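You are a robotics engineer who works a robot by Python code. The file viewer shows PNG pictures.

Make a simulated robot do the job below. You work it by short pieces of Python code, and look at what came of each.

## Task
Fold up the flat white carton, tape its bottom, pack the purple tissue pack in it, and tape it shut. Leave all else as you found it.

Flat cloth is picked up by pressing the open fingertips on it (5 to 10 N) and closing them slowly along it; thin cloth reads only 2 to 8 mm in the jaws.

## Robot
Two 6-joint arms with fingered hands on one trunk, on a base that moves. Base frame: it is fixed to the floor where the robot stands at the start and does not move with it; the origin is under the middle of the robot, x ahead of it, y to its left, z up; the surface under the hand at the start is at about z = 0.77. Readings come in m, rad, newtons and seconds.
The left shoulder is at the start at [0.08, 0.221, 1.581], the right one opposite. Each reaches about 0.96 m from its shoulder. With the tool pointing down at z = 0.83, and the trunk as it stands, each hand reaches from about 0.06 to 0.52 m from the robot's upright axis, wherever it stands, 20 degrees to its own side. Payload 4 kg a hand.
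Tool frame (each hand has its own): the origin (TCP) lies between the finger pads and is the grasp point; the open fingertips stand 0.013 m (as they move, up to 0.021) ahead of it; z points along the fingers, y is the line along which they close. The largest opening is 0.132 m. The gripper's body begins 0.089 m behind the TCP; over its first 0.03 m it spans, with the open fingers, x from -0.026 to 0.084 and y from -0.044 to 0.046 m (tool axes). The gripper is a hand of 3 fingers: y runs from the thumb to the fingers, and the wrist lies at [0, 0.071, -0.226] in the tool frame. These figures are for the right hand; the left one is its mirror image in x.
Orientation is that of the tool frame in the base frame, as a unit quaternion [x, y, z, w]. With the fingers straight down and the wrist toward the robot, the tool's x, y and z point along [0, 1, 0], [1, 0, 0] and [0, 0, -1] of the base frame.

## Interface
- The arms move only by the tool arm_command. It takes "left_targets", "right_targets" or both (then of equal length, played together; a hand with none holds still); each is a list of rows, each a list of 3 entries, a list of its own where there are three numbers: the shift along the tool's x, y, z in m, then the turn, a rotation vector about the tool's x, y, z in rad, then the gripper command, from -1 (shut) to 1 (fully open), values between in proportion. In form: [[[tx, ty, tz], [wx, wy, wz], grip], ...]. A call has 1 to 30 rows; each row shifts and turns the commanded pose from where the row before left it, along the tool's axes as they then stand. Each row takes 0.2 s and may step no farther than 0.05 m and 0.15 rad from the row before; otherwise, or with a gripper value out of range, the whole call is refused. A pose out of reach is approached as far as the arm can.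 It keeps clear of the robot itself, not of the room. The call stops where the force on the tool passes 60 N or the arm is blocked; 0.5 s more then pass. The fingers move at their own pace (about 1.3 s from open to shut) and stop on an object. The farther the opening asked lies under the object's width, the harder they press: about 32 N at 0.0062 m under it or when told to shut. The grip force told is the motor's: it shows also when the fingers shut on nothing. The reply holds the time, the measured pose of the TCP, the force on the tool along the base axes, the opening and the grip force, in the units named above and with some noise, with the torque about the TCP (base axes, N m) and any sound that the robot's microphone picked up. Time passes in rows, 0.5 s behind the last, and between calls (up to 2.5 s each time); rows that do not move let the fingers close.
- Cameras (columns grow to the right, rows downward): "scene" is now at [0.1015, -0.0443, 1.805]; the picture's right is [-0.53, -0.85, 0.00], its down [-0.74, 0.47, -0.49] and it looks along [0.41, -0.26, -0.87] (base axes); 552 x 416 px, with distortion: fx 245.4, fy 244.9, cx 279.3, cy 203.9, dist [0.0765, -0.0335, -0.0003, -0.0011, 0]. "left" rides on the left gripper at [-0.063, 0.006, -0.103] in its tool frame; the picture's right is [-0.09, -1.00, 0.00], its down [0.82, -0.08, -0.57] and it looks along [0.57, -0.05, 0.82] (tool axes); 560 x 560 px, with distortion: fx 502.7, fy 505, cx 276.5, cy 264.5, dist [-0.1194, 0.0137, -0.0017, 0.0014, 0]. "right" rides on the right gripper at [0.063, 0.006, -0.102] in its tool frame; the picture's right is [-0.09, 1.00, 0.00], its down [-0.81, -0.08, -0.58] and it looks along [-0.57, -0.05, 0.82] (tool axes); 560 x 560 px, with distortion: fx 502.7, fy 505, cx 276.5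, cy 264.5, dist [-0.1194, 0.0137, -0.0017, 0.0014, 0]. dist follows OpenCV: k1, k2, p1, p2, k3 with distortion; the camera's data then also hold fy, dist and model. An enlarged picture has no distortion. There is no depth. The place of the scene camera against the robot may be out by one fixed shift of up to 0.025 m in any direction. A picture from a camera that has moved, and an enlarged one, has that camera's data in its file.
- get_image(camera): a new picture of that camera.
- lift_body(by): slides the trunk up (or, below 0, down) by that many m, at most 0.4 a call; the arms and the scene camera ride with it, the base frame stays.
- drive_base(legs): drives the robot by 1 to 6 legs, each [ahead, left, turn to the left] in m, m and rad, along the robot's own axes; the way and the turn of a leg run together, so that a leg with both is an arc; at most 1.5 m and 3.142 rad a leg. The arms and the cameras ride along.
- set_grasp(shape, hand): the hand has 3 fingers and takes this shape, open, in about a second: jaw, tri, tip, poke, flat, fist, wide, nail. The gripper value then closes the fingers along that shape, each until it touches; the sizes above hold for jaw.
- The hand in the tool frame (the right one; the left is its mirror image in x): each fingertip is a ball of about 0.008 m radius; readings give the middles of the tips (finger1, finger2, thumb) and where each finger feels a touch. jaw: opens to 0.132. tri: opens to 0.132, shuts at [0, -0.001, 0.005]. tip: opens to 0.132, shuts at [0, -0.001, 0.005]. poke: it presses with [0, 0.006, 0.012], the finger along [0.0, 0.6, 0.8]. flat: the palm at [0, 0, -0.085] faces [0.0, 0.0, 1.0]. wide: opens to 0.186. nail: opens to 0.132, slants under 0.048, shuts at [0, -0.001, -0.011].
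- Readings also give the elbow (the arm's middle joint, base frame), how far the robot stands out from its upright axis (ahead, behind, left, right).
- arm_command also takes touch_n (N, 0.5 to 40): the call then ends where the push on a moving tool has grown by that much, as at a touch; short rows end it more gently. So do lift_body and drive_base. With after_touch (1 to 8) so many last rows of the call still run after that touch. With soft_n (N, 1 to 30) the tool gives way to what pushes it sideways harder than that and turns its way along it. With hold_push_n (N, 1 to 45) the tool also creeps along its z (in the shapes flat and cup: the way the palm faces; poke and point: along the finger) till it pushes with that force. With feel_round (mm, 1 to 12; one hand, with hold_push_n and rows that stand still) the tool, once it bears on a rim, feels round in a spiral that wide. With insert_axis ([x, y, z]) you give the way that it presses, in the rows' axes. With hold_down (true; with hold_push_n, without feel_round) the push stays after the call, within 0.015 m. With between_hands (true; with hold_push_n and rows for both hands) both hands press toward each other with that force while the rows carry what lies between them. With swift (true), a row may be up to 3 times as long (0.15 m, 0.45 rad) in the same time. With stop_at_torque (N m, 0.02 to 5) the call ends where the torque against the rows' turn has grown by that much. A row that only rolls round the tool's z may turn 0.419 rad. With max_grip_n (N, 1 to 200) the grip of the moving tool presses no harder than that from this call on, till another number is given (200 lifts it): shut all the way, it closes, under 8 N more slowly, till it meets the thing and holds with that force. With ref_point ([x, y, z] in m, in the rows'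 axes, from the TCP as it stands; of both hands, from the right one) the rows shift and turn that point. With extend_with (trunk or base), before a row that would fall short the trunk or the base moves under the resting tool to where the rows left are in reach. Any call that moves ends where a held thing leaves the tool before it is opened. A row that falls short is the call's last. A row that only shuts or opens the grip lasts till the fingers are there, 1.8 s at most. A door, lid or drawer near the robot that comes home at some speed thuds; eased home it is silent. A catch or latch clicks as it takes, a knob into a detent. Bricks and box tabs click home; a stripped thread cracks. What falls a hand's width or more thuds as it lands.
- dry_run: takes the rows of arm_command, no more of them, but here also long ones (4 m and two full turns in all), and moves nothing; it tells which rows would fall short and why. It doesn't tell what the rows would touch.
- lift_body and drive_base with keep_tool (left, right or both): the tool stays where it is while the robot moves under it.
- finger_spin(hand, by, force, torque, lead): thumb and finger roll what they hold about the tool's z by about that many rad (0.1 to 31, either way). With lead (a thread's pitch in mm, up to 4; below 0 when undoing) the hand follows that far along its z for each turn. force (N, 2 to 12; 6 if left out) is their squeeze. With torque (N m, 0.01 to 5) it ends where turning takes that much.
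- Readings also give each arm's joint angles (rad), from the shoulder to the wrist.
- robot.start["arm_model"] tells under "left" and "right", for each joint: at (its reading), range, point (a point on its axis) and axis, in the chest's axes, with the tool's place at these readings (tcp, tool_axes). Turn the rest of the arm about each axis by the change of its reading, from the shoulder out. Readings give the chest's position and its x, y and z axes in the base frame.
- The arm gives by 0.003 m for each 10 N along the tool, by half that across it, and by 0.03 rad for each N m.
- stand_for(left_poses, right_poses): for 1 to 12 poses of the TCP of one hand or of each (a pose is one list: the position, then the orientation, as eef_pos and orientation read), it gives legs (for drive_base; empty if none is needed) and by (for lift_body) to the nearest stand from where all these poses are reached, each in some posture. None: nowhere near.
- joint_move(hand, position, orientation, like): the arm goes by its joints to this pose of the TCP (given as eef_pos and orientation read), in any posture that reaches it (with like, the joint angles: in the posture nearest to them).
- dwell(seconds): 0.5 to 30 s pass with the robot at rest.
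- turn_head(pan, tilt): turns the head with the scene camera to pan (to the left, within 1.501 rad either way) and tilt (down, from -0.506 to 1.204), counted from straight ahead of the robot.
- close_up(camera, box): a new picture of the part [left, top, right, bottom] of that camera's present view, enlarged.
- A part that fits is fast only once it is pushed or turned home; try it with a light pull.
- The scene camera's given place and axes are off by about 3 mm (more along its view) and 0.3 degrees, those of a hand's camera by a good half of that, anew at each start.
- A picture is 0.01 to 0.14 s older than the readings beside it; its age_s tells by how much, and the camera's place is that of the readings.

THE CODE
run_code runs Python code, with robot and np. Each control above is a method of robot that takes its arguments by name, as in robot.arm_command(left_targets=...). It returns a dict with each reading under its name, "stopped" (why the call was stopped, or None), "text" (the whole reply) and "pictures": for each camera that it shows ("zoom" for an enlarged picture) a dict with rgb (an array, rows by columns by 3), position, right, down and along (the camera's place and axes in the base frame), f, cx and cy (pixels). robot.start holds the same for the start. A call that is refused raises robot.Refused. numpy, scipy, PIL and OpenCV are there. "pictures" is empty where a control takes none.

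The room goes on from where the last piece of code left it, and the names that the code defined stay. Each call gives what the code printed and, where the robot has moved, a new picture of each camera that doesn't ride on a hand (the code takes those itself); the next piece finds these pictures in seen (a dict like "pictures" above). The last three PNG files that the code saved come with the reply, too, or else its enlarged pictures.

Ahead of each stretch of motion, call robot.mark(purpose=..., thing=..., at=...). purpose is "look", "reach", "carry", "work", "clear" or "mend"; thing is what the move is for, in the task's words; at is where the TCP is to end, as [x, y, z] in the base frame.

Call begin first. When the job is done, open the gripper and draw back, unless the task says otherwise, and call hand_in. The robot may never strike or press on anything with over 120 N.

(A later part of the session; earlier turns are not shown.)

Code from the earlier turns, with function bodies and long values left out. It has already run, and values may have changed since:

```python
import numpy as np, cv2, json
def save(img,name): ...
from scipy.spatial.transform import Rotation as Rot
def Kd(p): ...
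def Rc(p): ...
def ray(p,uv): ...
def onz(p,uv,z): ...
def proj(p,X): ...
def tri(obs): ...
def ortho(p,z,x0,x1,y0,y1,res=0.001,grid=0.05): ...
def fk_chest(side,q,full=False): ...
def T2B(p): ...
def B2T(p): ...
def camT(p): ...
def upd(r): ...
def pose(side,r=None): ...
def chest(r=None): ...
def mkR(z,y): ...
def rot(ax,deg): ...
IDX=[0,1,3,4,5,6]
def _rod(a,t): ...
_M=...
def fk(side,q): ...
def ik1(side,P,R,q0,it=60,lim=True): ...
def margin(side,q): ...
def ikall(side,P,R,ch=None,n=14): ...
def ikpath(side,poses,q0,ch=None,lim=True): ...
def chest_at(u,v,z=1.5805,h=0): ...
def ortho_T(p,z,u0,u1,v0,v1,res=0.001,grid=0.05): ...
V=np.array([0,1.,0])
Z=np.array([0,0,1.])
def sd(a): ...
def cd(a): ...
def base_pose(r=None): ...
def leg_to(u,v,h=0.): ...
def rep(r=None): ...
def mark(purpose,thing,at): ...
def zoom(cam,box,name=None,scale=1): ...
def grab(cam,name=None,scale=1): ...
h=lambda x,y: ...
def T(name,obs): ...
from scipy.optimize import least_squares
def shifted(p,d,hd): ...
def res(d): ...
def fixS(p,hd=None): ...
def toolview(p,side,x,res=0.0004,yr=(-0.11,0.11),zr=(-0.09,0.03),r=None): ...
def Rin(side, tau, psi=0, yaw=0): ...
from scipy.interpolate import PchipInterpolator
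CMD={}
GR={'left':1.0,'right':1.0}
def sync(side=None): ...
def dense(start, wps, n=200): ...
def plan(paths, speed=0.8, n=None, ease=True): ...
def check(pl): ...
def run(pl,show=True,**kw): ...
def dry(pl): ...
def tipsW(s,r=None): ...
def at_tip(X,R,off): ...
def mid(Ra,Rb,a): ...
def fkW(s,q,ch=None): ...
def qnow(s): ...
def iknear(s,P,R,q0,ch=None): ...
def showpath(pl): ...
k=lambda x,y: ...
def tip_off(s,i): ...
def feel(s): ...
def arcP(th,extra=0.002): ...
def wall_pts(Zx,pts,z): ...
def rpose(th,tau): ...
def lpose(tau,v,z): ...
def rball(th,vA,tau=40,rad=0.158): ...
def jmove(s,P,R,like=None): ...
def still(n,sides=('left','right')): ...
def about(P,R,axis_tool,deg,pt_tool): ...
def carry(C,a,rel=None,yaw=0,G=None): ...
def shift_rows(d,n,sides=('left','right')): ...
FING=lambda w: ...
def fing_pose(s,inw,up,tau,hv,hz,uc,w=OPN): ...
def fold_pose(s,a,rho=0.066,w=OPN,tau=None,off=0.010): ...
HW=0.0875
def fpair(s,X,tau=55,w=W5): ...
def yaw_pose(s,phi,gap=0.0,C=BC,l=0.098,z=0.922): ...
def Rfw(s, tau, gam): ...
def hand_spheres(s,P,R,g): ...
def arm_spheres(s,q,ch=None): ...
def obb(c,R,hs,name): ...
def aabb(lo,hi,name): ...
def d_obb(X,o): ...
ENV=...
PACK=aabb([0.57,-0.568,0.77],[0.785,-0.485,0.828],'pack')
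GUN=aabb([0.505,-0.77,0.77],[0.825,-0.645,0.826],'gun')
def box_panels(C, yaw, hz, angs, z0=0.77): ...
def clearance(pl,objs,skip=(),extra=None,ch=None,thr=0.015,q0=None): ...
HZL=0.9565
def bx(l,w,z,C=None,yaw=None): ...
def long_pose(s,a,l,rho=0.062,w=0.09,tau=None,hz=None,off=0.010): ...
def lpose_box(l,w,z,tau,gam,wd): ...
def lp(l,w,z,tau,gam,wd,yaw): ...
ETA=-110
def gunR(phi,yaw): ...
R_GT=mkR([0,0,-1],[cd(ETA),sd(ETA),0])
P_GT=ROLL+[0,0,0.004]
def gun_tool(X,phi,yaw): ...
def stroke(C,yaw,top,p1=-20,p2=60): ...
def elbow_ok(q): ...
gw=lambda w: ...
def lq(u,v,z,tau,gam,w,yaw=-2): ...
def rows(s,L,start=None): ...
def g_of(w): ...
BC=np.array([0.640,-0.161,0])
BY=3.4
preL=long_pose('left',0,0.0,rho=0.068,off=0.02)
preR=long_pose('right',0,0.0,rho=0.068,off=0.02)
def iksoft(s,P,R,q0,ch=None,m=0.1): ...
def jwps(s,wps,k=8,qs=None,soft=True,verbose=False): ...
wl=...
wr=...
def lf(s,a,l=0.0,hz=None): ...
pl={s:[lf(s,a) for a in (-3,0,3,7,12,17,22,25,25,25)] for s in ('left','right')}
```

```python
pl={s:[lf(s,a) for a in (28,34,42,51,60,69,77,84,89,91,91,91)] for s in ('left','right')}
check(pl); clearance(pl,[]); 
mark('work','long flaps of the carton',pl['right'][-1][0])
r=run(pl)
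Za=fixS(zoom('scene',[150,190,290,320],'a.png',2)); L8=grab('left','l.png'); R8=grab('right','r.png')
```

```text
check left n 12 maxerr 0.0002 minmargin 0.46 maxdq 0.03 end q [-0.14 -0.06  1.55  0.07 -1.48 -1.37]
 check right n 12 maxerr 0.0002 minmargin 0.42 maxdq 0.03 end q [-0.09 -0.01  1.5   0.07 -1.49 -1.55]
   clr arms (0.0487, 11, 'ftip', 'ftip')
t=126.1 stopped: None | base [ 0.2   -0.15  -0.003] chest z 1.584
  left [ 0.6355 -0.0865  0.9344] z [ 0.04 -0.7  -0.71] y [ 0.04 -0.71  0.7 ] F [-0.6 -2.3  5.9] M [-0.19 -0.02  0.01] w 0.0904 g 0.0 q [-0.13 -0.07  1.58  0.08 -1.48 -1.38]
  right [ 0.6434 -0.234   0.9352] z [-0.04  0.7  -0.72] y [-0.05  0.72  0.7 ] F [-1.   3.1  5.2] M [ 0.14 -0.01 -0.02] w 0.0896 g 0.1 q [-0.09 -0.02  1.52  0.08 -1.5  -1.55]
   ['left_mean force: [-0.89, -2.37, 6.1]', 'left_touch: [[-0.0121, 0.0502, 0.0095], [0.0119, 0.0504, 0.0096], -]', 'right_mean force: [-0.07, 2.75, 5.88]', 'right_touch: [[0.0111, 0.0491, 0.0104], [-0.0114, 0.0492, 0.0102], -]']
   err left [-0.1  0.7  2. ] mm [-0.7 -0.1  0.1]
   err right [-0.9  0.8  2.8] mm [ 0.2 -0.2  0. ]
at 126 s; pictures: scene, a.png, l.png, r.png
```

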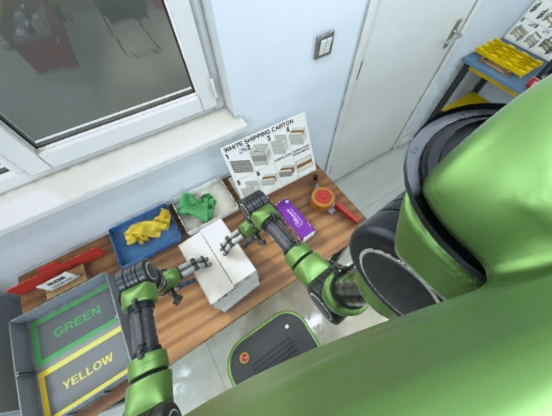

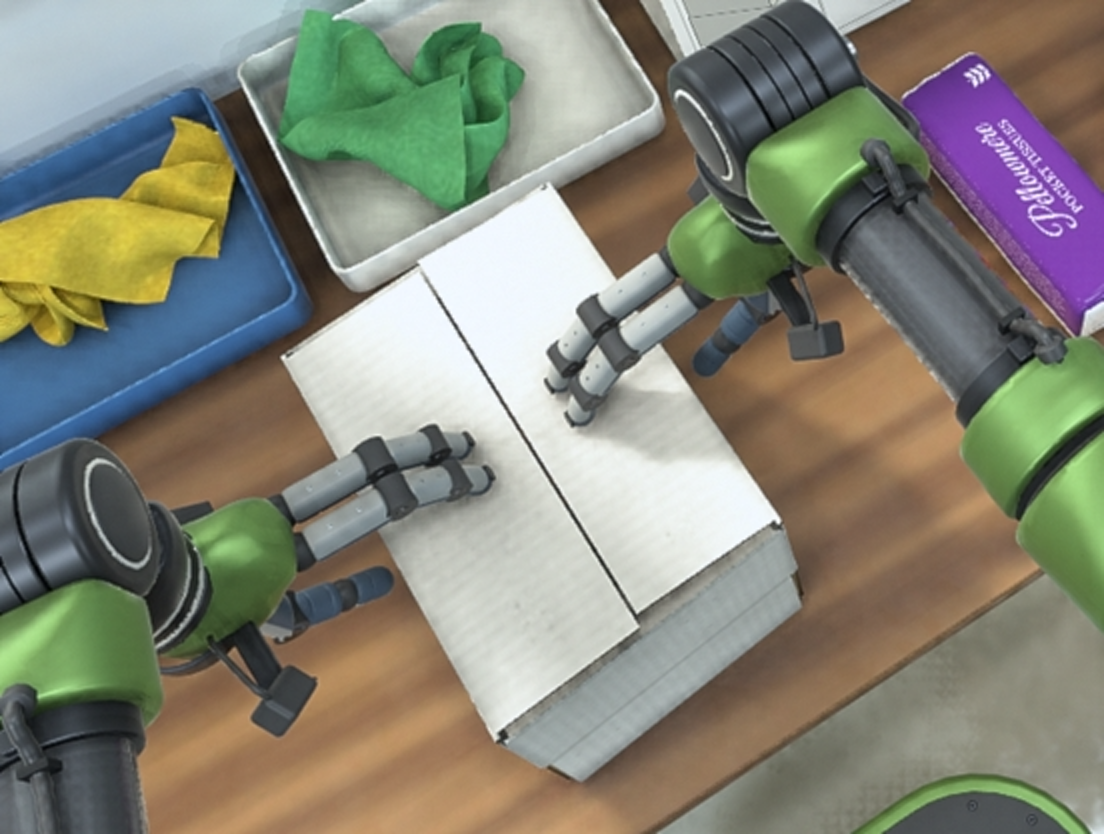

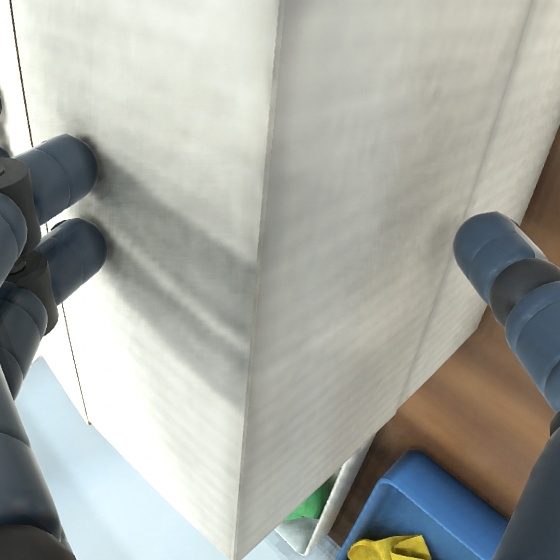

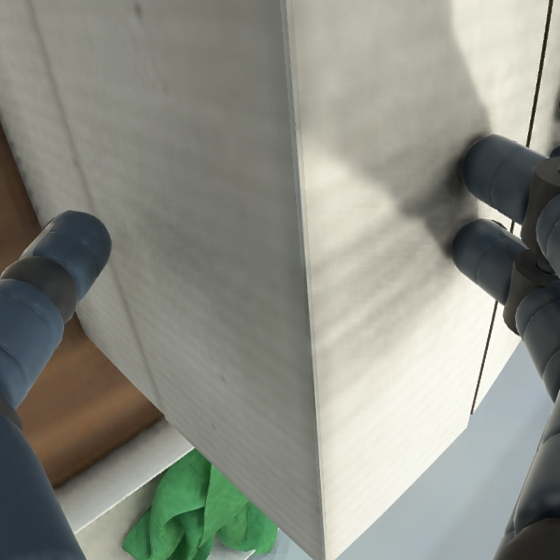

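```python
a=T('seam far Rflap corner',[(Za,h(419,264)),(L8,(90,424))])
b=T('seam far Lflap corner',[(Za,h(426,275)),(R8,(471,414))])
for zt in (0.961,): 
    t=wall_pts(Za,[(419,264),(426,275),(638,614),(639,626),(281,357),(549,183),(779,521),(497,741)],zt); print(t)
def Rdn(s,tau,gam,yaw=0,psi=0): return rot(Z,yaw)@rot(V,-gam)@Rin(s,tau,0) if psi==0 else rot(Z,yaw)@rot(V,-gam)@Rin(s,tau,0)@rot([0,0,1],180)
for zc in (1.46,1.44,1.42):
    ch=chest_at(0.2,-0.15,zc); print('chest',zc)
    for nm,s,P,R in [('hold g25','left',[.56,-.16,.97],Rdn('left',0,25)),('hold g40','left',[.56,-.16,.97],Rdn('left',0,40)),('hold t10 g40','left',[.56,-.16,.97],Rdn('left',10,40)),('aside','left',[.56,-.11,.97],Rdn('left',35,30)),('far','left',[.71,-.16,.97],Rdn('left',10,20)),
                     ('gun','right',[.692,-.701,.807],R_GT),('gun up','right',[.68,-.68,.90],R_GT)]:
        sol=ikall(s,P,R,ch,n=14)
        print('  ',nm,[(np.round(q[IDX],2).tolist()) for q in sol])
```

```text
seam far Rflap corner [ 0.7647 -0.1542  0.9614] [0.0001 0.0001]
seam far Lflap corner [ 0.7549 -0.1553  0.9644] [0.0004 0.0004]
[[ 0.7649 -0.1542  0.961 ]
 [ 0.7564 -0.1548  0.961 ]
 [ 0.5232 -0.1711  0.961 ]
 [ 0.5176 -0.1688  0.961 ]
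 [ 0.7539 -0.0665  0.961 ]
 [ 0.7719 -0.24    0.961 ]
 [ 0.5259 -0.2562  0.961 ]
 [ 0.5061 -0.0839  0.961 ]]
chest 1.46
   hold g25 []
   hold g40 []
   hold t10 g40 [[-1.11, -0.23, 2.09, -0.9, -1.97, -0.59], [-1.11, -0.23, 2.09, 2.25, 1.97, 2.55]]
   aside [[-0.58, -0.49, 2.33, -0.36, -1.44, -1.0], [-0.58, -0.49, 2.33, 2.79, 1.44, 2.15]]
   far [[-0.64, 0.18, 1.78, -0.67, -1.94, -1.09], [-0.64, 0.18, 1.78, 2.47, 1.94, 2.05]]
   gun [[0.8, 0.58, 0.7, -2.52, 1.62, -2.1], [0.8, 0.58, 0.71, 0.62, -1.62, 1.05]]
   gun up [[0.79, 0.41, 1.25, 0.67, -1.92, 1.29], [0.79, 0.41, 1.25, -2.47, 1.92, -1.86]]
chest 1.44
   hold g25 []
   hold g40 []
   hold t10 g40 [[-1.11, -0.22, 2.14, 2.22, 2.01, 2.5], [-1.11, -0.22, 2.14, -0.92, -2.01, -0.64]]
   aside [[-0.58, -0.47, 2.38, 2.79, 1.5, 2.12], [-0.58, -0.47, 2.38, -0.35, -1.5, -1.02]]
   far [[-0.64, 0.19, 1.82, 2.46, 1.98, 2.02], [-0.64, 0.19, 1.82, -0.68, -1.98, -1.13]]
   gun [[0.8, 0.54, 0.83, -2.52, 1.69, -2.05], [0.8, 0.54, 0.83, 0.62, -1.69, 1.1]]
   gun up [[0.79, 0.42, 1.3, 0.68, -1.96, 1.32], [0.79, 0.42, 1.3, -2.46, 1.96, -1.82]]
chest 1.42
   hold g25 []
   hold g40 []
   hold t10 g40 []
   aside [[-0.58, -0.46, 2.43, 2.79, 1.57, 2.1], [-0.58, -0.46, 2.43, -0.35, -1.57, -1.04]]
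   far []
   gun [[0.8, 0.52, 0.93, 0.63, -1.75, 1.14], [0.8, 0.52, 0.93, -2.51, 1.75, -2.0]]
   gun up [[0.79, 0.42, 1.36, -2.44, 2.01, -1.78], [0.79, 0.42, 1.36, 0.7, -2.01, 1.36]]
at 126 s; pictures: none, as the robot has not moved
```

```python
BC=np.array([0.6405,-0.1622,0]); BY=3.7; TOP=0.961
def seam_hold(l,w,z,tau,yaw,wd=0.12):
    R=rot(Z,BY+yaw)@Rin('left',tau); return (at_tip(bx(l,w,z),R,FING(wd)),R,g_of(wd))
for zc in (1.584,1.5,1.46):
    ch=chest_at(0.2,-0.15,zc); print('chest',zc)
    for tau,yaw in [(45,25),(45,35),(55,25),(55,35),(60,45)]:
        P,R,g=seam_hold(-0.085,0,TOP+0.007,tau,yaw); q,e=ik1('left',ch[1].T@(P-ch[0]),ch[1].T@R,qnow('left'),it=100)
        print('  ',tau,yaw,q[IDX].round(2),round(e,4))
ch=chest_at(0.2,-0.15,1.46)
for tau,yaw in [(45,25),(55,25),(55,35)]:
    hp=seam_hold(-0.085,0,TOP+0.007,tau,yaw); print(tau,yaw)
    clearance({'left':[hp]},box_panels(BC,BY,HZL+0.006,[None]*4),ch=ch,thr=0.02)
```

```text
chest 1.584
   45 25 [-0.45 -0.4   1.82  0.05 -1.34 -0.62] 0.0002
   45 35 [-0.57 -0.44  1.84  0.03 -1.32 -0.33] 0.0
   55 25 [-0.38 -0.43  1.74  0.19 -1.11 -0.76] 0.0002
   55 35 [-0.53 -0.47  1.76  0.11 -1.05 -0.41] 0.0
   60 45 [-0.7  -0.49  1.72  0.01 -0.88 -0.02] 0.0
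chest 1.5
   45 25 [-0.45 -0.44  2.09  0.05 -1.58 -0.61] 0.0002
   45 35 [-0.57 -0.47  2.11  0.03 -1.55 -0.32] 0.0
   55 25 [-0.38 -0.49  2.03  0.17 -1.34 -0.71] 0.0
   55 35 [-0.53 -0.53  2.05  0.1  -1.28 -0.39] 0.0
   60 45 [-0.7  -0.57  2.02  0.01 -1.1  -0.02] 0.0
chest 1.46
   45 25 [-0.45 -0.43  2.2   0.05 -1.69 -0.61] 0.0
   45 35 [-0.57 -0.47  2.22  0.03 -1.67 -0.32] 0.0
   55 25 [-0.38 -0.5   2.15  0.17 -1.45 -0.7 ] 0.0
   55 35 [-0.53 -0.54  2.18  0.1  -1.39 -0.37] 0.0001
   60 45 [-0.7  -0.59  2.15  0.01 -1.21 -0.02] 0.0
45 25
   clr ('left', 'finger', 'body') (0.0096, 0)
   clr ('left', 'ftip', 'body') (0.0015, 0)
   clr ('left', 'thumb', 'body') (-0.0031, 0)
   clr ('left', 'ttip', 'body') (-0.0077, 0)
   clr ('right', 'finger', 'body') (0.0107, 0)
   clr ('right', 'ftip', 'body') (-0.0009, 0)
   clr ('right', 'ttip', 'body') (0.0125, 0)
   clr arms (0.0554, 0, 'ftip', 'ftip')
55 25
   clr ('left', 'finger', 'body') (0.0062, 0)
   clr ('left', 'ftip', 'body') (0.0015, 0)
   clr ('left', 'thumb', 'body') (-0.0155, 0)
   clr ('left', 'ttip', 'body') (-0.0177, 0)
   clr ('left', 'palm', 'body') (0.0177, 0)
   clr ('right', 'finger', 'body') (0.0107, 0)
   clr ('right', 'ftip', 'body') (-0.0009, 0)
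   clr ('right', 'ttip', 'body') (0.0125, 0)
   clr arms (0.0554, 0, 'ftip', 'ftip')
55 35
   clr ('left', 'finger', 'body') (0.0062, 0)
   clr ('left', 'ftip', 'body') (0.0015, 0)
   clr ('left', 'thumb', 'body') (-0.002, 0)
   clr ('left', 'ttip', 'body') (-0.0058, 0)
   clr ('right', 'finger', 'body') (0.0107, 0)
   clr ('right', 'ftip', 'body') (-0.0009, 0)
   clr ('right', 'ttip', 'body') (0.0125, 0)
   clr arms (0.0572, 0, 'ftip', 'ftip')
at 126 s; pictures: none, as the robot has not moved
```

```python
def set_eta(e):
    global ETA,R_GT
    ETA=e; R_GT=mkR([0,0,-1],[cd(e),sd(e),0])
SHUT=[0,0.0,0.002]
def seam_shut(l,w,z,tau,yaw,C=None,by=None):
    by=BY if by is None else by
    R=rot(Z,by+yaw)@Rin('left',tau); return (at_tip(bx(l,w,z,C,by),R,SHUT),R,-1)
for eta in (-60,-45):
  set_eta(eta)
  for top,C,zs_ in ((0.961,[0.64,-0.162],(1.46,1.5,1.54,1.58)),(0.875,[0.63,-0.162],(1.38,1.42,1.46,1.5))):
    for u0 in (0.2,0.15):
      for zc in zs_:
        ch=chest_at(u0,-0.15,zc); S=stroke(C,3.7,top,-20,55)
        q,e=ik1('right',ch[1].T@(S[0][0]-ch[0]),ch[1].T@S[0][1],[0.1,0.3,0,1.0,1.6,-1.1,2.7],it=80)
        Q,E=ikpath('right',S,q,ch)
        ql=[ik1('left',ch[1].T@(p[0]-ch[0]),ch[1].T@p[1],qnow('left'),it=80) for p in (seam_shut(-0.09,0,top+0.007,35,25,C),seam_shut(0.08,0,top+0.007,35,25,C))]
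        print(eta,top,u0,zc,'err %.3f'%max(e,E.max()),Q[0,IDX].round(2),Q[5,IDX].round(2),'m %.2f'%min(margin('right',x) for x in Q),'| L',[ (round(x[5],2),round(e_,3)) for x,e_ in ql])
```

```text
-60 0.961 0.2 1.46 err 0.008 [ 0.03  0.52  0.68  1.93 -1.07  2.51] [ 0.25 -0.45  1.57  2.16 -2.01  1.46] m 0.00 | L [(np.float64(-2.01), np.float64(0.031)), (np.float64(-2.01), np.float64(0.01))]
-60 0.961 0.2 1.5 err 0.032 [ 0.03  0.66  0.31  2.04 -1.16  2.27] [ 0.25 -0.39  1.39  2.11 -2.01  1.35] m 0.00 | L [(np.float64(-1.96), np.float64(0.0)), (np.float64(-1.92), np.float64(0.0))]
-60 0.961 0.2 1.54 err 0.058 [ 0.03  0.72  0.09  2.12 -1.21  2.11] [ 0.26 -0.3   1.18  2.03 -2.01  1.22] m 0.00 | L [(np.float64(-1.84), np.float64(0.0)), (np.float64(-1.81), np.float64(0.0))]
-60 0.961 0.2 1.58 err 1.058 [ 0.03  0.64  0.2   2.12 -1.15  2.1 ] [ 0.3   2.16  0.03  1.26 -1.88 -3.  ] m 0.00 | L [(np.float64(-1.73), np.float64(0.0)), (np.float64(-1.69), np.float64(0.0))]
-60 0.961 0.15 1.46 err 0.983 [ 0.03  0.87  0.03  2.07 -1.17  2.2 ] [ 0.29  2.16  0.03  1.26 -1.34 -3.  ] m 0.00 | L [(np.float64(-2.01), np.float64(0.031)), (np.float64(-1.98), np.float64(0.0))]
-60 0.961 0.15 1.5 err 0.977 [ 0.03  0.77  0.16  2.09 -1.14  2.21] [ 0.28  2.16  0.03  1.2  -1.77 -3.  ] m 0.00 | L [(np.float64(-1.97), np.float64(0.0)), (np.float64(-1.88), np.float64(0.0))]
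-60 0.961 0.15 1.54 err 1.010 [ 0.02  0.72  0.2   2.1  -1.1   2.17] [ 0.27  2.16  0.03  1.2  -1.76 -3.  ] m 0.00 | L [(np.float64(-1.85), np.float64(0.0)), (np.float64(-1.76), np.float64(0.0))]
-60 0.961 0.15 1.58 err 1.041 [ 0.02  0.68  0.2   2.13 -1.08  2.11] [ 0.27  2.16  0.03  1.24 -1.84 -3.  ] m 0.00 | L [(np.float64(-1.73), np.float64(0.0)), (np.float64(-1.64), np.float64(0.0))]
-60 0.875 0.2 1.38 err 0.018 [ 0.03  0.49  0.72  1.92 -1.07  2.52] [ 0.26 -0.47  1.56  2.14 -2.01  1.45] m 0.00 | L [(np.float64(-2.01), np.float64(0.022)), (np.float64(-2.01), np.float64(0.006))]
-60 0.875 0.2 1.42 err 0.043 [ 0.03  0.65  0.3   2.04 -1.17  2.25] [ 0.27 -0.4   1.37  2.08 -2.01  1.33] m 0.00 | L [(np.float64(-1.94), np.float64(0.0)), (np.float64(-1.91), np.float64(0.0))]
-60 0.875 0.2 1.46 err 1.033 [ 0.03  0.72  0.07  2.12 -1.23  2.08] [ 0.3   2.16  0.03  1.3  -1.91 -3.  ] m 0.00 | L [(np.float64(-1.82), np.float64(0.0)), (np.float64(-1.8), np.float64(0.0))]
-60 0.875 0.2 1.5 err 1.066 [ 0.03  0.62  0.2   2.12 -1.16  2.09] [ 0.3   2.16  0.03  1.29 -1.9  -3.  ] m 0.00 | L [(np.float64(-1.71), np.float64(0.0)), (np.float64(-1.68), np.float64(0.0))]
-60 0.875 0.15 1.38 err 0.014 [ 0.03  0.61  0.56  1.96 -1.05  2.46] [ 0.2  -0.35  1.49  2.18 -1.98  1.45] m 0.02 | L [(np.float64(-2.01), np.float64(0.024)), (np.float64(-1.98), np.float64(0.0))]
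-60 0.875 0.15 1.42 err 0.984 [ 0.03  0.77  0.13  2.09 -1.16  2.18] [ 0.28  2.16  0.03  1.22 -1.81 -3.  ] m 0.00 | L [(np.float64(-1.95), np.float64(0.0)), (np.float64(-1.87), np.float64(0.0))]
-60 0.875 0.15 1.46 err 1.017 [ 0.02  0.7   0.2   2.11 -1.11  2.16] [ 0.28  2.16  0.03  1.21 -1.79 -3.  ] m 0.00 | L [(np.float64(-1.83), np.float64(0.0)), (np.float64(-1.76), np.float64(0.0))]
-60 0.875 0.15 1.5 err 1.049 [ 0.02  0.67  0.2   2.14 -1.09  2.1 ] [ 0.27  2.16  0.03  1.26 -1.86 -3.  ] m 0.00 | L [(np.float64(-1.71), np.float64(0.0)), (np.float64(-1.64), np.float64(0.0))]
-45 0.961 0.2 1.46 err 0.061 [ 0.03  0.63  0.42  2.11 -1.26  2.11] [ 0.23 -0.41  1.55  2.13 -2.01  1.24] m 0.00 | L [(np.float64(-2.01), np.float64(0.031)), (np.float64(-2.01), np.float64(0.01))]
-45 0.961 0.2 1.5 err 0.088 [ 0.03  0.59  0.43  2.14 -1.26  2.07] [ 0.24 -0.34  1.36  2.05 -2.01  1.12] m 0.00 | L [(np.float64(-1.96), np.float64(0.0)), (np.float64(-1.92), np.float64(0.0))]
-45 0.961 0.2 1.54 err 0.116 [ 0.03  0.55  0.43  2.16 -1.26  2.03] [ 0.27 -0.26  1.13  1.93 -2.01  0.96] m 0.00 | L [(np.float64(-1.84), np.float64(0.0)), (np.float64(-1.81), np.float64(0.0))]
-45 0.961 0.2 1.58 err 0.142 [ 0.03  0.51  0.43  2.19 -1.27  1.99] [ 0.3  -0.14  0.85  1.75 -2.01  0.75] m 0.00 | L [(np.float64(-1.73), np.float64(0.0)), (np.float64(-1.69), np.float64(0.0))]
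-45 0.961 0.15 1.46 err 0.037 [ 0.03  0.86  0.03  2.18 -1.32  1.96] [ 0.17 -0.3   1.47  2.15 -2.01  1.25] m 0.00 | L [(np.float64(-2.01), np.float64(0.031)), (np.float64(-1.98), np.float64(0.0))]
-45 0.961 0.15 1.5 err 1.019 [ 0.03  0.74  0.2   2.17 -1.25  1.98] [ 0.27  2.16  0.03  1.18 -1.56 -3.  ] m 0.00 | L [(np.float64(-1.97), np.float64(0.0)), (np.float64(-1.88), np.float64(0.0))]
-45 0.961 0.15 1.54 err 1.045 [ 0.02  0.71  0.2   2.2  -1.24  1.93] [ 0.26  2.16  0.03  1.17 -1.64 -3.  ] m 0.00 | L [(np.float64(-1.85), np.float64(0.0)), (np.float64(-1.76), np.float64(0.0))]
-45 0.961 0.15 1.58 err 0.122 [ 0.02  0.67  0.2   2.22 -1.22  1.88] [ 0.22 -0.01  0.72  1.81 -2.01  0.73] m 0.00 | L [(np.float64(-1.73), np.float64(0.0)), (np.float64(-1.64), np.float64(0.0))]
-45 0.875 0.2 1.38 err 0.072 [ 0.03  0.58  0.49  2.1  -1.25  2.13] [ 0.25 -0.42  1.53  2.11 -2.01  1.23] m 0.00 | L [(np.float64(-2.01), np.float64(0.022)), (np.float64(-2.01), np.float64(0.006))]
-45 0.875 0.2 1.42 err 0.099 [ 0.03  0.57  0.43  2.14 -1.27  2.06] [ 0.27 -0.35  1.34  2.02 -2.01  1.1 ] m 0.00 | L [(np.float64(-1.94), np.float64(0.0)), (np.float64(-1.91), np.float64(0.0))]
-45 0.875 0.2 1.46 err 0.128 [ 0.03  0.53  0.43  2.16 -1.27  2.02] [ 0.3  -0.26  1.11  1.89 -2.01  0.93] m 0.00 | L [(np.float64(-1.82), np.float64(0.0)), (np.float64(-1.8), np.float64(0.0))]
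-45 0.875 0.2 1.5 err 0.151 [ 0.03  0.5   0.43  2.19 -1.28  1.98] [ 0.33 -0.14  0.82  1.7  -2.01  0.71] m 0.00 | L [(np.float64(-1.71), np.float64(0.0)), (np.float64(-1.68), np.float64(0.0))]
-45 0.875 0.15 1.38 err 0.044 [ 0.03  0.66  0.43  2.12 -1.22  2.13] [ 0.18 -0.31  1.46  2.14 -2.01  1.23] m 0.00 | L [(np.float64(-2.01), np.float64(0.024)), (np.float64(-1.98), np.float64(0.0))]
-45 0.875 0.15 1.42 err 1.025 [ 0.03  0.73  0.2   2.17 -1.26  1.97] [ 0.27  2.16  0.03  1.18 -1.61 -3.  ] m 0.00 | L [(np.float64(-1.95), np.float64(0.0)), (np.float64(-1.87), np.float64(0.0))]
-45 0.875 0.15 1.46 err 1.055 [ 0.03  0.69  0.2   2.2  -1.25  1.92] [ 0.27  2.16  0.03  1.17 -1.62 -3.  ] m 0.00 | L [(np.float64(-1.83), np.float64(0.0)), (np.float64(-1.76), np.float64(0.0))]
-45 0.875 0.15 1.5 err 0.129 [ 0.02  0.66  0.2   2.22 -1.24  1.87] [ 0.23 -0.01  0.69  1.77 -2.01  0.69] m 0.00 | L [(np.float64(-1.71), np.float64(0.0)), (np.float64(-1.64), np.float64(0.0))]
at 126 s; pictures: none, as the robot has not moved
```

```python
def set_grip(e,kap):
    global ETA,R_GT
    ETA=e; R_GT=mkR([0,0,-1],[cd(e),sd(e),0])@rot([0,1,0],kap)
res_=[]
top,C=0.961,[0.64,-0.162]
for eta in (-90,-80,-70):
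  for kap in (15,25,35):
    set_grip(eta,kap)
    for u0,v0 in ((0.2,-0.15),(0.2,-0.22)):
      for zc in (1.46,1.5,1.54):
        ch=chest_at(u0,v0,zc); S=stroke(C,3.7,top,-20,55)
        q,e=ik1('right',ch[1].T@(S[0][0]-ch[0]),ch[1].T@S[0][1],[0.1,0.3,0,1.0,1.6,-1.1,2.7],it=60)
        if e>1e-3: continue
        Q,E=ikpath('right',S,q,ch)
        if E.max()>1e-3: continue
        Pg=np.array([0.810,-0.744,0.797])+P_GT
        qg,eg=ik1('right',ch[1].T@(Pg-ch[0]),ch[1].T@R_GT,[0.8,0.5,0,0.8,0.6,-1.6,1.1],it=60)
        res_.append((round(float(min(min(margin('right',x) for x in Q),Q[:,3].min()-0.35)),2),eta,kap,v0,zc,Q[0,IDX].round(2).tolist(),Q[5,IDX].round(2).tolist(),'pick',round(float(eg),3),qg[IDX].round(2).tolist()))
res_.sort(reverse=True)
for x in res_[:16]: print(x)
```

```text
(0.11, -70, 15, -0.22, 1.54, [-0.12, 0.56, 0.58, 1.72, -0.79, 2.56], [-0.37, -0.49, 1.36, 2.5, -1.51, 0.9], 'pick', 0.008, [0.74, 0.65, 0.29, 0.49, -1.51, 0.21])
(0.05, -70, 15, -0.15, 1.54, [0.02, 0.54, 0.62, 1.64, -0.91, 2.6], [0.39, -0.49, 1.35, 2.05, -1.95, 1.27], 'pick', 0.049, [0.83, 0.75, 0.16, 0.43, -1.51, 0.14])
at 126 s; pictures: none, as the robot has not moved
```

```python
def stroke_d(C,yaw,top,p1=-20,p2=55,pc=25):
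    f=lambda l,z:bx(l,0,z,C,yaw)
    K=[(0.14,top-0.05,p1),(0.14,top,p1),(0.1,top+0.012,p1),(0.04,top+0.012,p1+5),(-0.03,top+0.012,0),(-0.04,top+0.012,20),(-0.06,top+0.012,40),(-0.13,top+0.012,p2),(-0.14,top-0.03,p2),(-0.14,top-0.07,p2),(-0.14,top-0.07,pc)]
    return [gun_tool(f(l,z),p,yaw) for l,z,p in K]
for eta,kap,v0,zc in [(-80,0,-0.15,1.48),(-80,25,-0.15,1.48),(-110,0,-0.15,1.48),(-110,25,-0.15,1.5),(-150,15,-0.15,1.5)]:
    set_grip(eta,kap); ch=chest_at(0.2,v0,zc); S=stroke_d(C,3.7,top)
    q,e=ik1('right',ch[1].T@(S[0][0]-ch[0]),ch[1].T@S[0][1],[0.1,0.3,0,1.0,1.6,-1.1,2.7],it=60,lim=False)
    Q,E=ikpath('right',S,q,ch,lim=False); print(eta,kap,v0,zc,E.max().round(3)); print(Q[:,IDX].round(2))
```

```text
-80 0 -0.15 1.48 0.0
[[ 0.03  0.51  0.71  1.67 -0.97  2.93]
 [ 0.03  0.43  0.99  1.53 -0.97  3.18]
 [ 0.04  0.29  1.24  1.46 -0.98  3.31]
 [ 0.05  0.09  1.5   1.49 -1.    3.28]
 [ 0.09 -0.17  1.77  1.68 -1.04  2.98]
 [ 0.12 -0.28  1.83  1.94 -1.16  2.55]
 [ 0.15 -0.38  1.83  2.13 -1.4   2.15]
 [ 0.28 -0.57  1.86  2.17 -1.73  1.89]
 [ 0.3  -0.54  1.71  2.15 -1.82  1.8 ]
 [ 0.3  -0.48  1.54  2.12 -1.88  1.7 ]
 [ 0.23 -0.47  1.69  2.03 -1.43  2.21]]
-80 25 -0.15 1.48 0.0
[[-0.01  0.46  1.09  1.05 -0.99  3.28]
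 [-0.01  0.45  1.25  0.97 -1.07  3.43]
 [-0.01  0.33  1.46  0.93 -1.13  3.51]
 [ 0.    0.12  1.74  0.95 -1.13  3.5 ]
 [ 0.03 -0.2   2.08  1.1  -1.01  3.24]
 [ 0.06 -0.42  2.17  1.48 -0.9   2.67]
 [ 0.12 -0.62  2.14  1.94 -1.04  1.99]
 [ 0.42 -0.83  2.07  2.07 -1.55  1.63]
 [ 0.51 -0.8   1.92  2.03 -1.68  1.57]
 [ 0.51 -0.74  1.77  2.02 -1.72  1.49]
 [ 0.19 -0.7   2.04  1.82 -1.07  2.09]]
-110 0 -0.15 1.48 0.0
[[ 0.03  0.52  0.81  1.22 -1.04  3.67]
 [ 0.03  0.46  1.05  1.12 -1.11  3.86]
 [ 0.03  0.33  1.29  1.08 -1.16  3.96]
 [ 0.05  0.13  1.57  1.1  -1.17  3.95]
 [ 0.09 -0.16  1.87  1.25 -1.11  3.69]
 [ 0.12 -0.31  1.95  1.53 -1.06  3.23]
 [ 0.18 -0.45  1.96  1.84 -1.17  2.7 ]
 [ 0.35 -0.66  1.97  1.98 -1.5   2.34]
 [ 0.39 -0.63  1.82  1.98 -1.58  2.24]
 [ 0.39 -0.58  1.67  1.97 -1.62  2.15]
 [ 0.25 -0.54  1.84  1.73 -1.22  2.76]]
-110 25 -0.15 1.5 0.0
[[-0.02  0.73  0.6   0.88 -1.16  3.57]
 [-0.02  0.66  0.87  0.83 -1.29  3.73]
 [-0.01  0.51  1.16  0.8  -1.39  3.83]
 [-0.01  0.28  1.53  0.8  -1.43  3.87]
 [ 0.02 -0.05  1.97  0.85 -1.34  3.74]
 [ 0.04 -0.3   2.17  1.01 -1.11  3.39]
 [ 0.1  -0.57  2.23  1.4  -0.95  2.76]
 [ 0.4  -0.86  2.21  1.76 -1.27  2.14]
 [ 0.48 -0.84  2.07  1.76 -1.37  2.04]
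 [ 0.48 -0.79  1.93  1.78 -1.38  1.95]
 [ 0.13 -0.64  2.11  1.31 -1.    2.84]]
-150 15 -0.15 1.5 0.043
[[ 0.    0.84  0.32  0.8  -1.42  4.08]
 [ 0.    0.92  0.27  0.82 -1.45  4.09]
 [ 0.01  0.68  0.76  0.82 -1.62  4.26]
 [ 0.02  0.4   1.26  0.84 -1.71  4.35]
 [ 0.04  0.06  1.77  0.86 -1.67  4.28]
 [ 0.07 -0.15  2.03  0.9  -1.49  4.03]
 [ 0.12 -0.42  2.18  1.05 -1.26  3.63]
 [ 0.32 -0.75  2.26  1.32 -1.25  3.06]
 [ 0.35 -0.74  2.13  1.36 -1.25  2.92]
 [ 0.35 -0.71  1.99  1.39 -1.23  2.82]
 [ 0.14 -0.48  2.03  1.   -1.31  3.65]]
at 126 s; pictures: none, as the robot has not moved
```

```python
HZL=0.9585
def shut_fold(a,l,rho=0.0835,tau=38,yaw=35,off=0.0098,hz=None):
    hz=hz or HZL
    X=bx(l,HW-0.002-(rho*sd(a)-off*cd(a)),hz+rho*cd(a)+off*sd(a)); R=rot(Z,BY+yaw)@Rin('left',tau)
    return (at_tip(X,R,SHUT),R,-1)
a0=lf('left',72); a1=lf('left',48); a2=lf('left',24); a3=lf('left',8)
m1=shut_fold(2,-0.05,yaw=18,tau=48); m1=(m1[0],m1[1],-0.6)
pl=plan({'left':[a0,a1,a2,a3,m1,shut_fold(6,-0.09)]},speed=0.45)
pl['left']+=[pl['left'][-1]]
check(pl); clearance(pl,box_panels(BC,BY,HZL,[None,90,None,None])[1:])
mark('reach','long flaps of the carton',pl['left'][-1][0])
r=run(pl); print(tipsW('left'))
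Za=fixS(zoom('scene',[150,190,290,320],'a.png',2)); L8=grab('left','l.png')
```

```text
check left n 18 maxerr 0.0001 minmargin 0.18 maxdq 0.11 end q [-0.38 -0.4   2.2  -0.02 -1.83 -0.52]
   clr ('right', 'finger', 'Rflap') (0.0091, 0)
   clr ('right', 'ftip', 'Rflap') (-0.0025, 17)
   clr arms (0.0499, 0, 'ftip', 'ftip')
t=130.4 stopped: None | base [ 0.2   -0.15  -0.003] chest z 1.584
  left [ 0.5439 -0.078   1.0441] z [ 0.38 -0.48 -0.79] y [ 0.49 -0.61  0.62] F [0.3 0.2 0.5] M [0.03 0.02 0.  ] w 0.0 g 31.5 q [-0.37 -0.42  2.22 -0.01 -1.83 -0.53]
  right [ 0.6441 -0.2349  0.9366] z [-0.04  0.7  -0.72] y [-0.05  0.72  0.7 ] F [0.6 0.1 4.1] M [ 0.18  0.03 -0.02] w 0.0901 g 0.0 q [-0.09 -0.02  1.52  0.07 -1.5  -1.55]
   ['right_touch: [[0.0114, 0.0497, 0.0101], [-0.0108, 0.0495, 0.0096], -]']
   err left [-0.4  2.7 -0. ] mm [-0.3  0.1 -0. ]
[[ 0.5358 -0.0871  1.0417]
 [ 0.554  -0.071   1.0407]
 [ 0.5445 -0.0799  1.0449]]
at 130 s; pictures: scene, a.png, l.png
```

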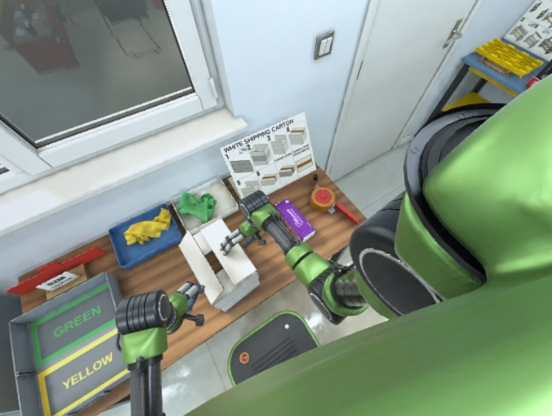

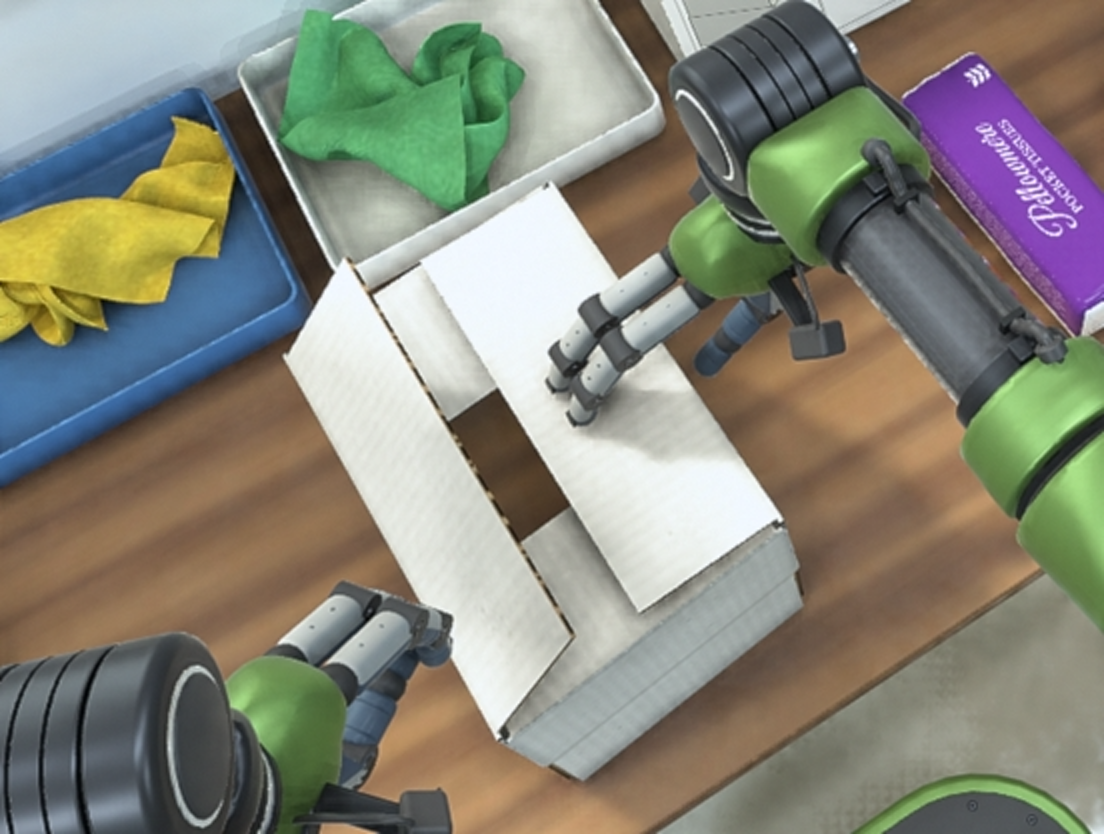

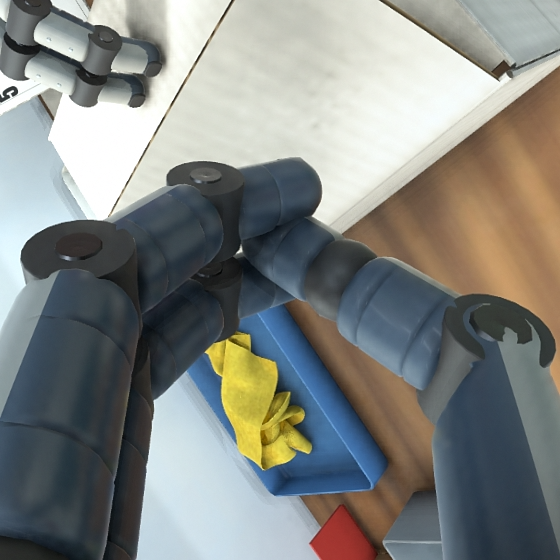

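```python
pl={'left':[shut_fold(a,-0.09,rho=r_) for a,r_ in [(12,.083),(24,.082),(36,.081),(46,.081),(56,.0815),(66,.082),(75,.083),(82,.0835),(87,.084),(90,.084),(92,.084),(92,.084),(92,.084)]]}
mark('work','long flaps of the carton',pl['left'][-1][0])
r=run(pl); print(tipsW('left'))
Za=fixS(zoom('scene',[150,190,290,320],'a.png',2)); L8=grab('left','l.png',1.5)
```

```text
t=133.7 stopped: None | base [ 0.2   -0.15  -0.003] chest z 1.584
  left [ 0.5489 -0.1631  0.9692] z [ 0.38 -0.49 -0.79] y [ 0.49 -0.61  0.62] F [-1.4  2.8  6.4] M [ 0.02 -0.01  0.04] w 0.0 g 5.2 q [-0.66 -0.29  1.91 -0.   -1.64 -0.23]
  right [ 0.6444 -0.2345  0.933 ] z [-0.04  0.69 -0.72] y [-0.04  0.72  0.7 ] F [ 0.1 -0.1  2.2] M [ 0.13  0.03 -0.01] w 0.0906 g 0.0 q [-0.09 -0.02  1.52  0.07 -1.5  -1.55]
   ['left_mean force: [-0.56, 2.22, 5.25]', 'right_mean force: [0.93, -0.68, 1.94]', 'right_touch: [[0.0116, 0.0483, 0.0107], [-0.0121, 0.0482, 0.0109], -]']
   err left [-0.9  2.8  2.3] mm [-0.4  0.1 -0.2]
[[ 0.5424 -0.1744  0.9677]
 [ 0.5607 -0.1575  0.9662]
 [ 0.5492 -0.1632  0.9684]]
at 135 s; pictures: scene, a.png, l.png
```

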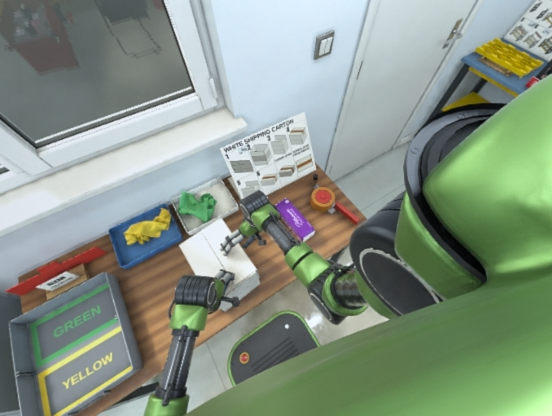

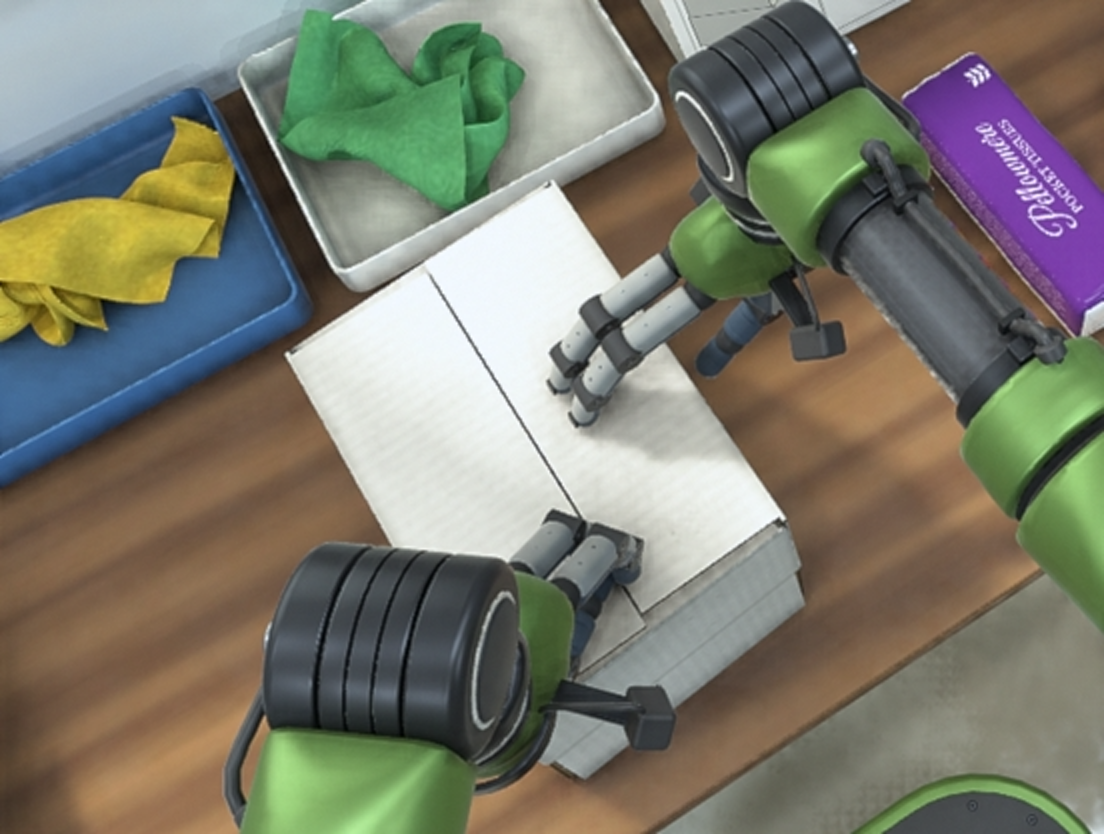

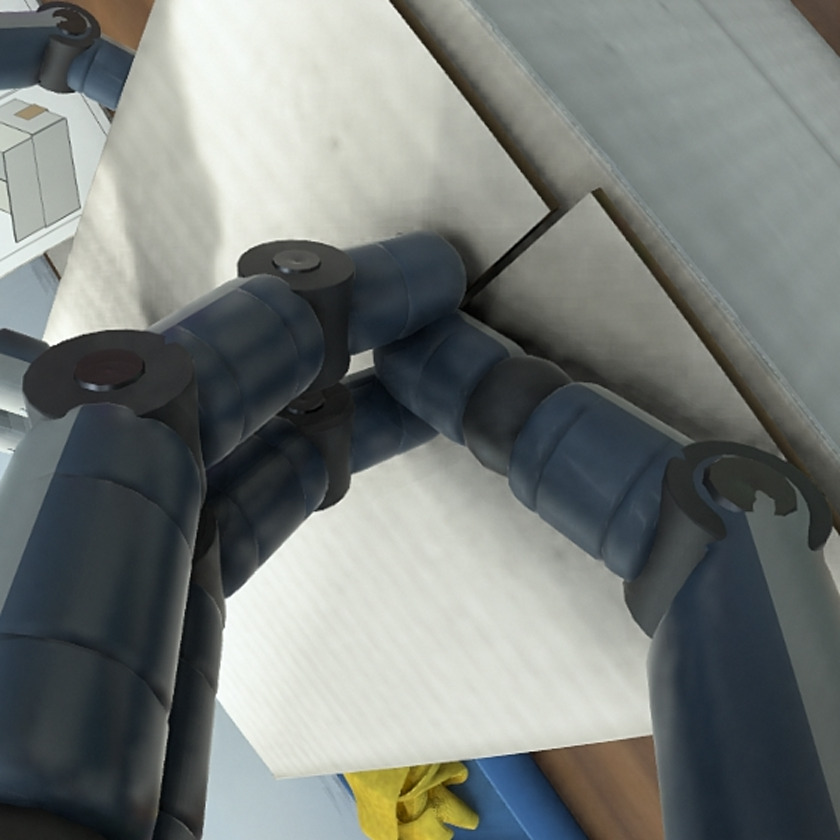

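```python
G0=np.array([0.810,-0.744,0.797])
set_grip(-110,15)
ch=chest_at(0.2,-0.15,1.50); S=stroke_d([0.64,-0.162],3.7,0.961)
q,e=ik1('right',ch[1].T@(S[0][0]-ch[0]),ch[1].T@S[0][1],[0.1,0.3,0,1.0,-1.9,1.1,0.5],it=60)
Q,E=ikpath('right',S,q,ch); print(e,E.max()); print(Q[:,IDX].round(2))
Ppick=G0+P_GT; Ppre=Ppick+np.array([-0.015,0.005,0.085])
qpick,e=ik1('right',ch[1].T@(Ppick-ch[0]),ch[1].T@R_GT,[0.8,0.5,0,0.8,-2.5,1.6,-2.0]); print(qpick.round(2),e)
qpre,e=ik1('right',ch[1].T@(Ppre-ch[0]),ch[1].T@R_GT,qpick); print(qpre.round(2),e)
for Pv,Rv in [(np.array([0.60,-0.46,0.99]),Rin('right',35)),(np.array([0.58,-0.55,0.97]),rot(Z,-25)@Rin('right',20)),(np.array([0.62,-0.60,0.97]),rot(V,-35)@Rin('right',10))]:
    qv,e=ik1('right',ch[1].T@(Pv-ch[0]),ch[1].T@Rv,qnow('right')); print('via',qv[IDX].round(2),e)
    for a in np.linspace(0,1,9):
        P,R,pts=fkW('right',qv+a*(qpre-qv),ch); t=(P-Pv)@(Ppre-Pv)/np.sum((Ppre-Pv)**2); print('   ',P.round(3),'dev %.2f'%np.linalg.norm(P-Pv-np.clip(t,0,1)*(Ppre-Pv)))
```

```text
0.00010230934175424526 0.0001781214635797238
[[ 0.01  0.65  0.65 -2.11  1.1   0.44]
 [ 0.01  0.58  0.92 -2.19  1.22  0.63]
 [ 0.01  0.44  1.19 -2.22  1.3   0.73]
 [ 0.03  0.22  1.53 -2.22  1.32  0.75]
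 [ 0.06 -0.1   1.92 -2.13  1.24  0.57]
 [ 0.09 -0.31  2.07 -1.91  1.08  0.16]
 [ 0.16 -0.53  2.1  -1.54  1.06 -0.44]
 [ 0.43 -0.77  2.09 -1.31  1.41 -0.92]
 [ 0.49 -0.74  1.95 -1.32  1.5  -1.02]
 [ 0.49 -0.69  1.8  -1.31  1.52 -1.11]
 [ 0.22 -0.59  1.98 -1.64  1.11 -0.37]]
[ 0.85  0.43  0.    0.79 -2.41  1.45 -2.34] 1.3947235578327603e-05
[ 0.86  0.3   0.    1.26 -2.42  1.7  -2.14] 5.561603553096364e-06
via [ 0.46 -0.03  1.98 -0.08 -1.91 -2.06] 2.1843295267278543e-06
    [ 0.6  -0.46  0.99] dev 0.00
    [ 0.656 -0.592  0.971] dev 0.04
    [ 0.694 -0.711  1.003] dev 0.11
    [ 0.73  -0.786  1.06 ] dev 0.20
    [ 0.773 -0.807  1.102] dev 0.26
    [ 0.813 -0.789  1.098] dev 0.26
    [ 0.823 -0.753  1.042] dev 0.22
    [ 0.779 -0.719  0.958] dev 0.12
    [ 0.677 -0.696  0.892] dev 0.00
via [ 0.57 -0.06  1.98 -0.36 -1.86 -1.82] 1.575196803719214e-05
    [ 0.58 -0.55  0.97] dev 0.00
    [ 0.617 -0.673  0.976] dev 0.07
    [ 0.652 -0.769  1.019] dev 0.15
    [ 0.697 -0.821  1.07 ] dev 0.22
    [ 0.75  -0.828  1.098] dev 0.26
    [ 0.794 -0.803  1.083] dev 0.25
    [ 0.806 -0.764  1.026] dev 0.20
    [ 0.767 -0.726  0.95 ] dev 0.11
    [ 0.677 -0.696  0.892] dev 0.00
via [ 0.77 -0.25  2.04 -0.02 -1.   -2.17] 3.87734888402377e-06
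    [ 0.62 -0.6   0.97] dev 0.00
    [ 0.637 -0.7    0.989] dev 0.08
    [ 0.661 -0.766  1.03 ] dev 0.15
    [ 0.698 -0.792  1.069] dev 0.20
    [ 0.742 -0.785  1.083] dev 0.22
    [ 0.777 -0.757  1.06 ] dev 0.20
    [ 0.784 -0.726  1.006] dev 0.16
    [ 0.75  -0.704  0.94 ] dev 0.09
    [ 0.677 -0.696  0.892] dev 0.00
at 135 s; pictures: none, as the robot has not moved
```

```python
P,R=CMD['right']
Pv=np.array([0.60,-0.50,0.97+0.084]); Rv=rot(V,-25)@Rin('right',15)
wr=[(P+[0,-0.012,0.03],R,GR['right'])]
pl=plan({'right':wr+[(np.array([0.62,-0.36,1.02]),mid(R,Rv,0.5),0.6),(Pv,Rv,0.6)]},speed=0.85); check(pl)
mark('reach','tape gun',Ppre)
r=run(pl,show=False)
r=upd(robot.lift_body(by=-0.084,keep_tool='left')); rep(); sync('right')
print(tipsW('left'), CMD['left'][0])
qv=qnow('right')
qa=np.array([0.85,-0.2,0,1.85,-1.3,-0.35,-2.15]); qb=np.array([0.88,-0.15,0,1.75,-1.4,0.45,-2.15])
def qpath(s,Q,gs,k=8):
    Q=np.array(Q,float); t=np.r_[0,np.cumsum(np.linalg.norm(np.diff(Q,axis=0),axis=1))]; f=PchipInterpolator(t,Q); out=[]
    for x in np.linspace(0,t[-1],k*(len(Q)-1)+1)[1:]:
        P,R,_=fkW(s,f(x)); out.append((P,R,float(np.interp(x,t,gs))))
    return out
qpre=iknear('right',Ppre,R_GT,qpre)
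wr=qpath('right',[qv,qa,qb,qpre],[0.6,0.6,0.6,1.0],k=10); wr[-1]=(Ppre,R_GT,1.0)
pl=plan({'right':wr},speed=0.95); check(pl); clearance(pl,ENV+[PACK,GUN],thr=0.05); showpath(pl); dry(pl)
```

```text
check right n 10 maxerr 0.0002 minmargin 0.40 maxdq 0.14 end q [ 0.49 -0.34  2.16 -0.2  -1.25 -1.96]
t=140.8 stopped: None | base [ 0.2   -0.15  -0.003] chest z 1.502
  left [ 0.5484 -0.1653  0.9694] z [ 0.38 -0.49 -0.79] y [ 0.49 -0.61  0.62] F [-1.2  1.1  6.7] M [-0.01 -0.06  0.  ] w 0.0 g 4.9 q [-0.66 -0.28  2.14 -0.   -1.88 -0.24]
  right [ 0.5963 -0.4986  0.9728] z [ 0.41  0.25 -0.88] y [-0.1   0.97  0.23] F [-0.3 -0.4 -0.9] M [ 0.02 -0.02 -0.03] w 0.1069 g 0.0 q [ 0.49 -0.36  2.18 -0.2  -1.25 -1.96]
[[ 0.5419 -0.1767  0.9679]
 [ 0.5603 -0.1611  0.9675]
 [ 0.5487 -0.1655  0.9686]] [ 0.5498 -0.1658  0.9669]
 check right n 30 maxerr 0.0000 minmargin 0.31 maxdq 0.15 end q [ 0.86  0.31  1.23 -2.42  1.69 -2.14]
   clr arms (0.1967, 14, 'cam', 'forearm')
   clr ('right', 'ftip', 'gun') (0.0497, 28)
right
[[ 0.592 -0.513  0.97   0.399  0.211 -0.892  0.6  ]
 [ 0.568 -0.584  0.961  0.323 -0.01  -0.946  0.6  ]
 [ 0.538 -0.66   0.965  0.205 -0.253 -0.945  0.6  ]
 [ 0.512 -0.726  0.983  0.089 -0.471 -0.878  0.6  ]
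 [ 0.504 -0.778  1.007  0.022 -0.648 -0.762  0.6  ]
 [ 0.526 -0.81   1.026  0.077 -0.76  -0.646  0.6  ]
 [ 0.578 -0.809  1.034  0.259 -0.774 -0.578  0.6  ]
 [ 0.629 -0.787  1.04   0.459 -0.712 -0.531  0.6  ]
 [ 0.673 -0.752  1.04   0.628 -0.596 -0.5    0.603]
 [ 0.706 -0.715  1.028  0.734 -0.453 -0.507  0.672]
 [ 0.727 -0.685  1.005  0.77  -0.31  -0.558  0.742]
 [ 0.734 -0.666  0.973  0.734 -0.188 -0.652  0.81 ]
 [ 0.726 -0.66   0.939  0.63  -0.105 -0.769  0.874]
 [ 0.707 -0.67   0.91   0.465 -0.071 -0.882  0.937]
 [ 0.683 -0.691  0.894  0.282 -0.082 -0.956  0.99 ]]
every row is in reach
right fingertips at the last pose, as now bent (base frame): [[0.431, -0.916, 0.89], [0.412, -0.902, 0.884], [0.493, -0.81, 0.887]]
at 141 s; pictures: scene
```

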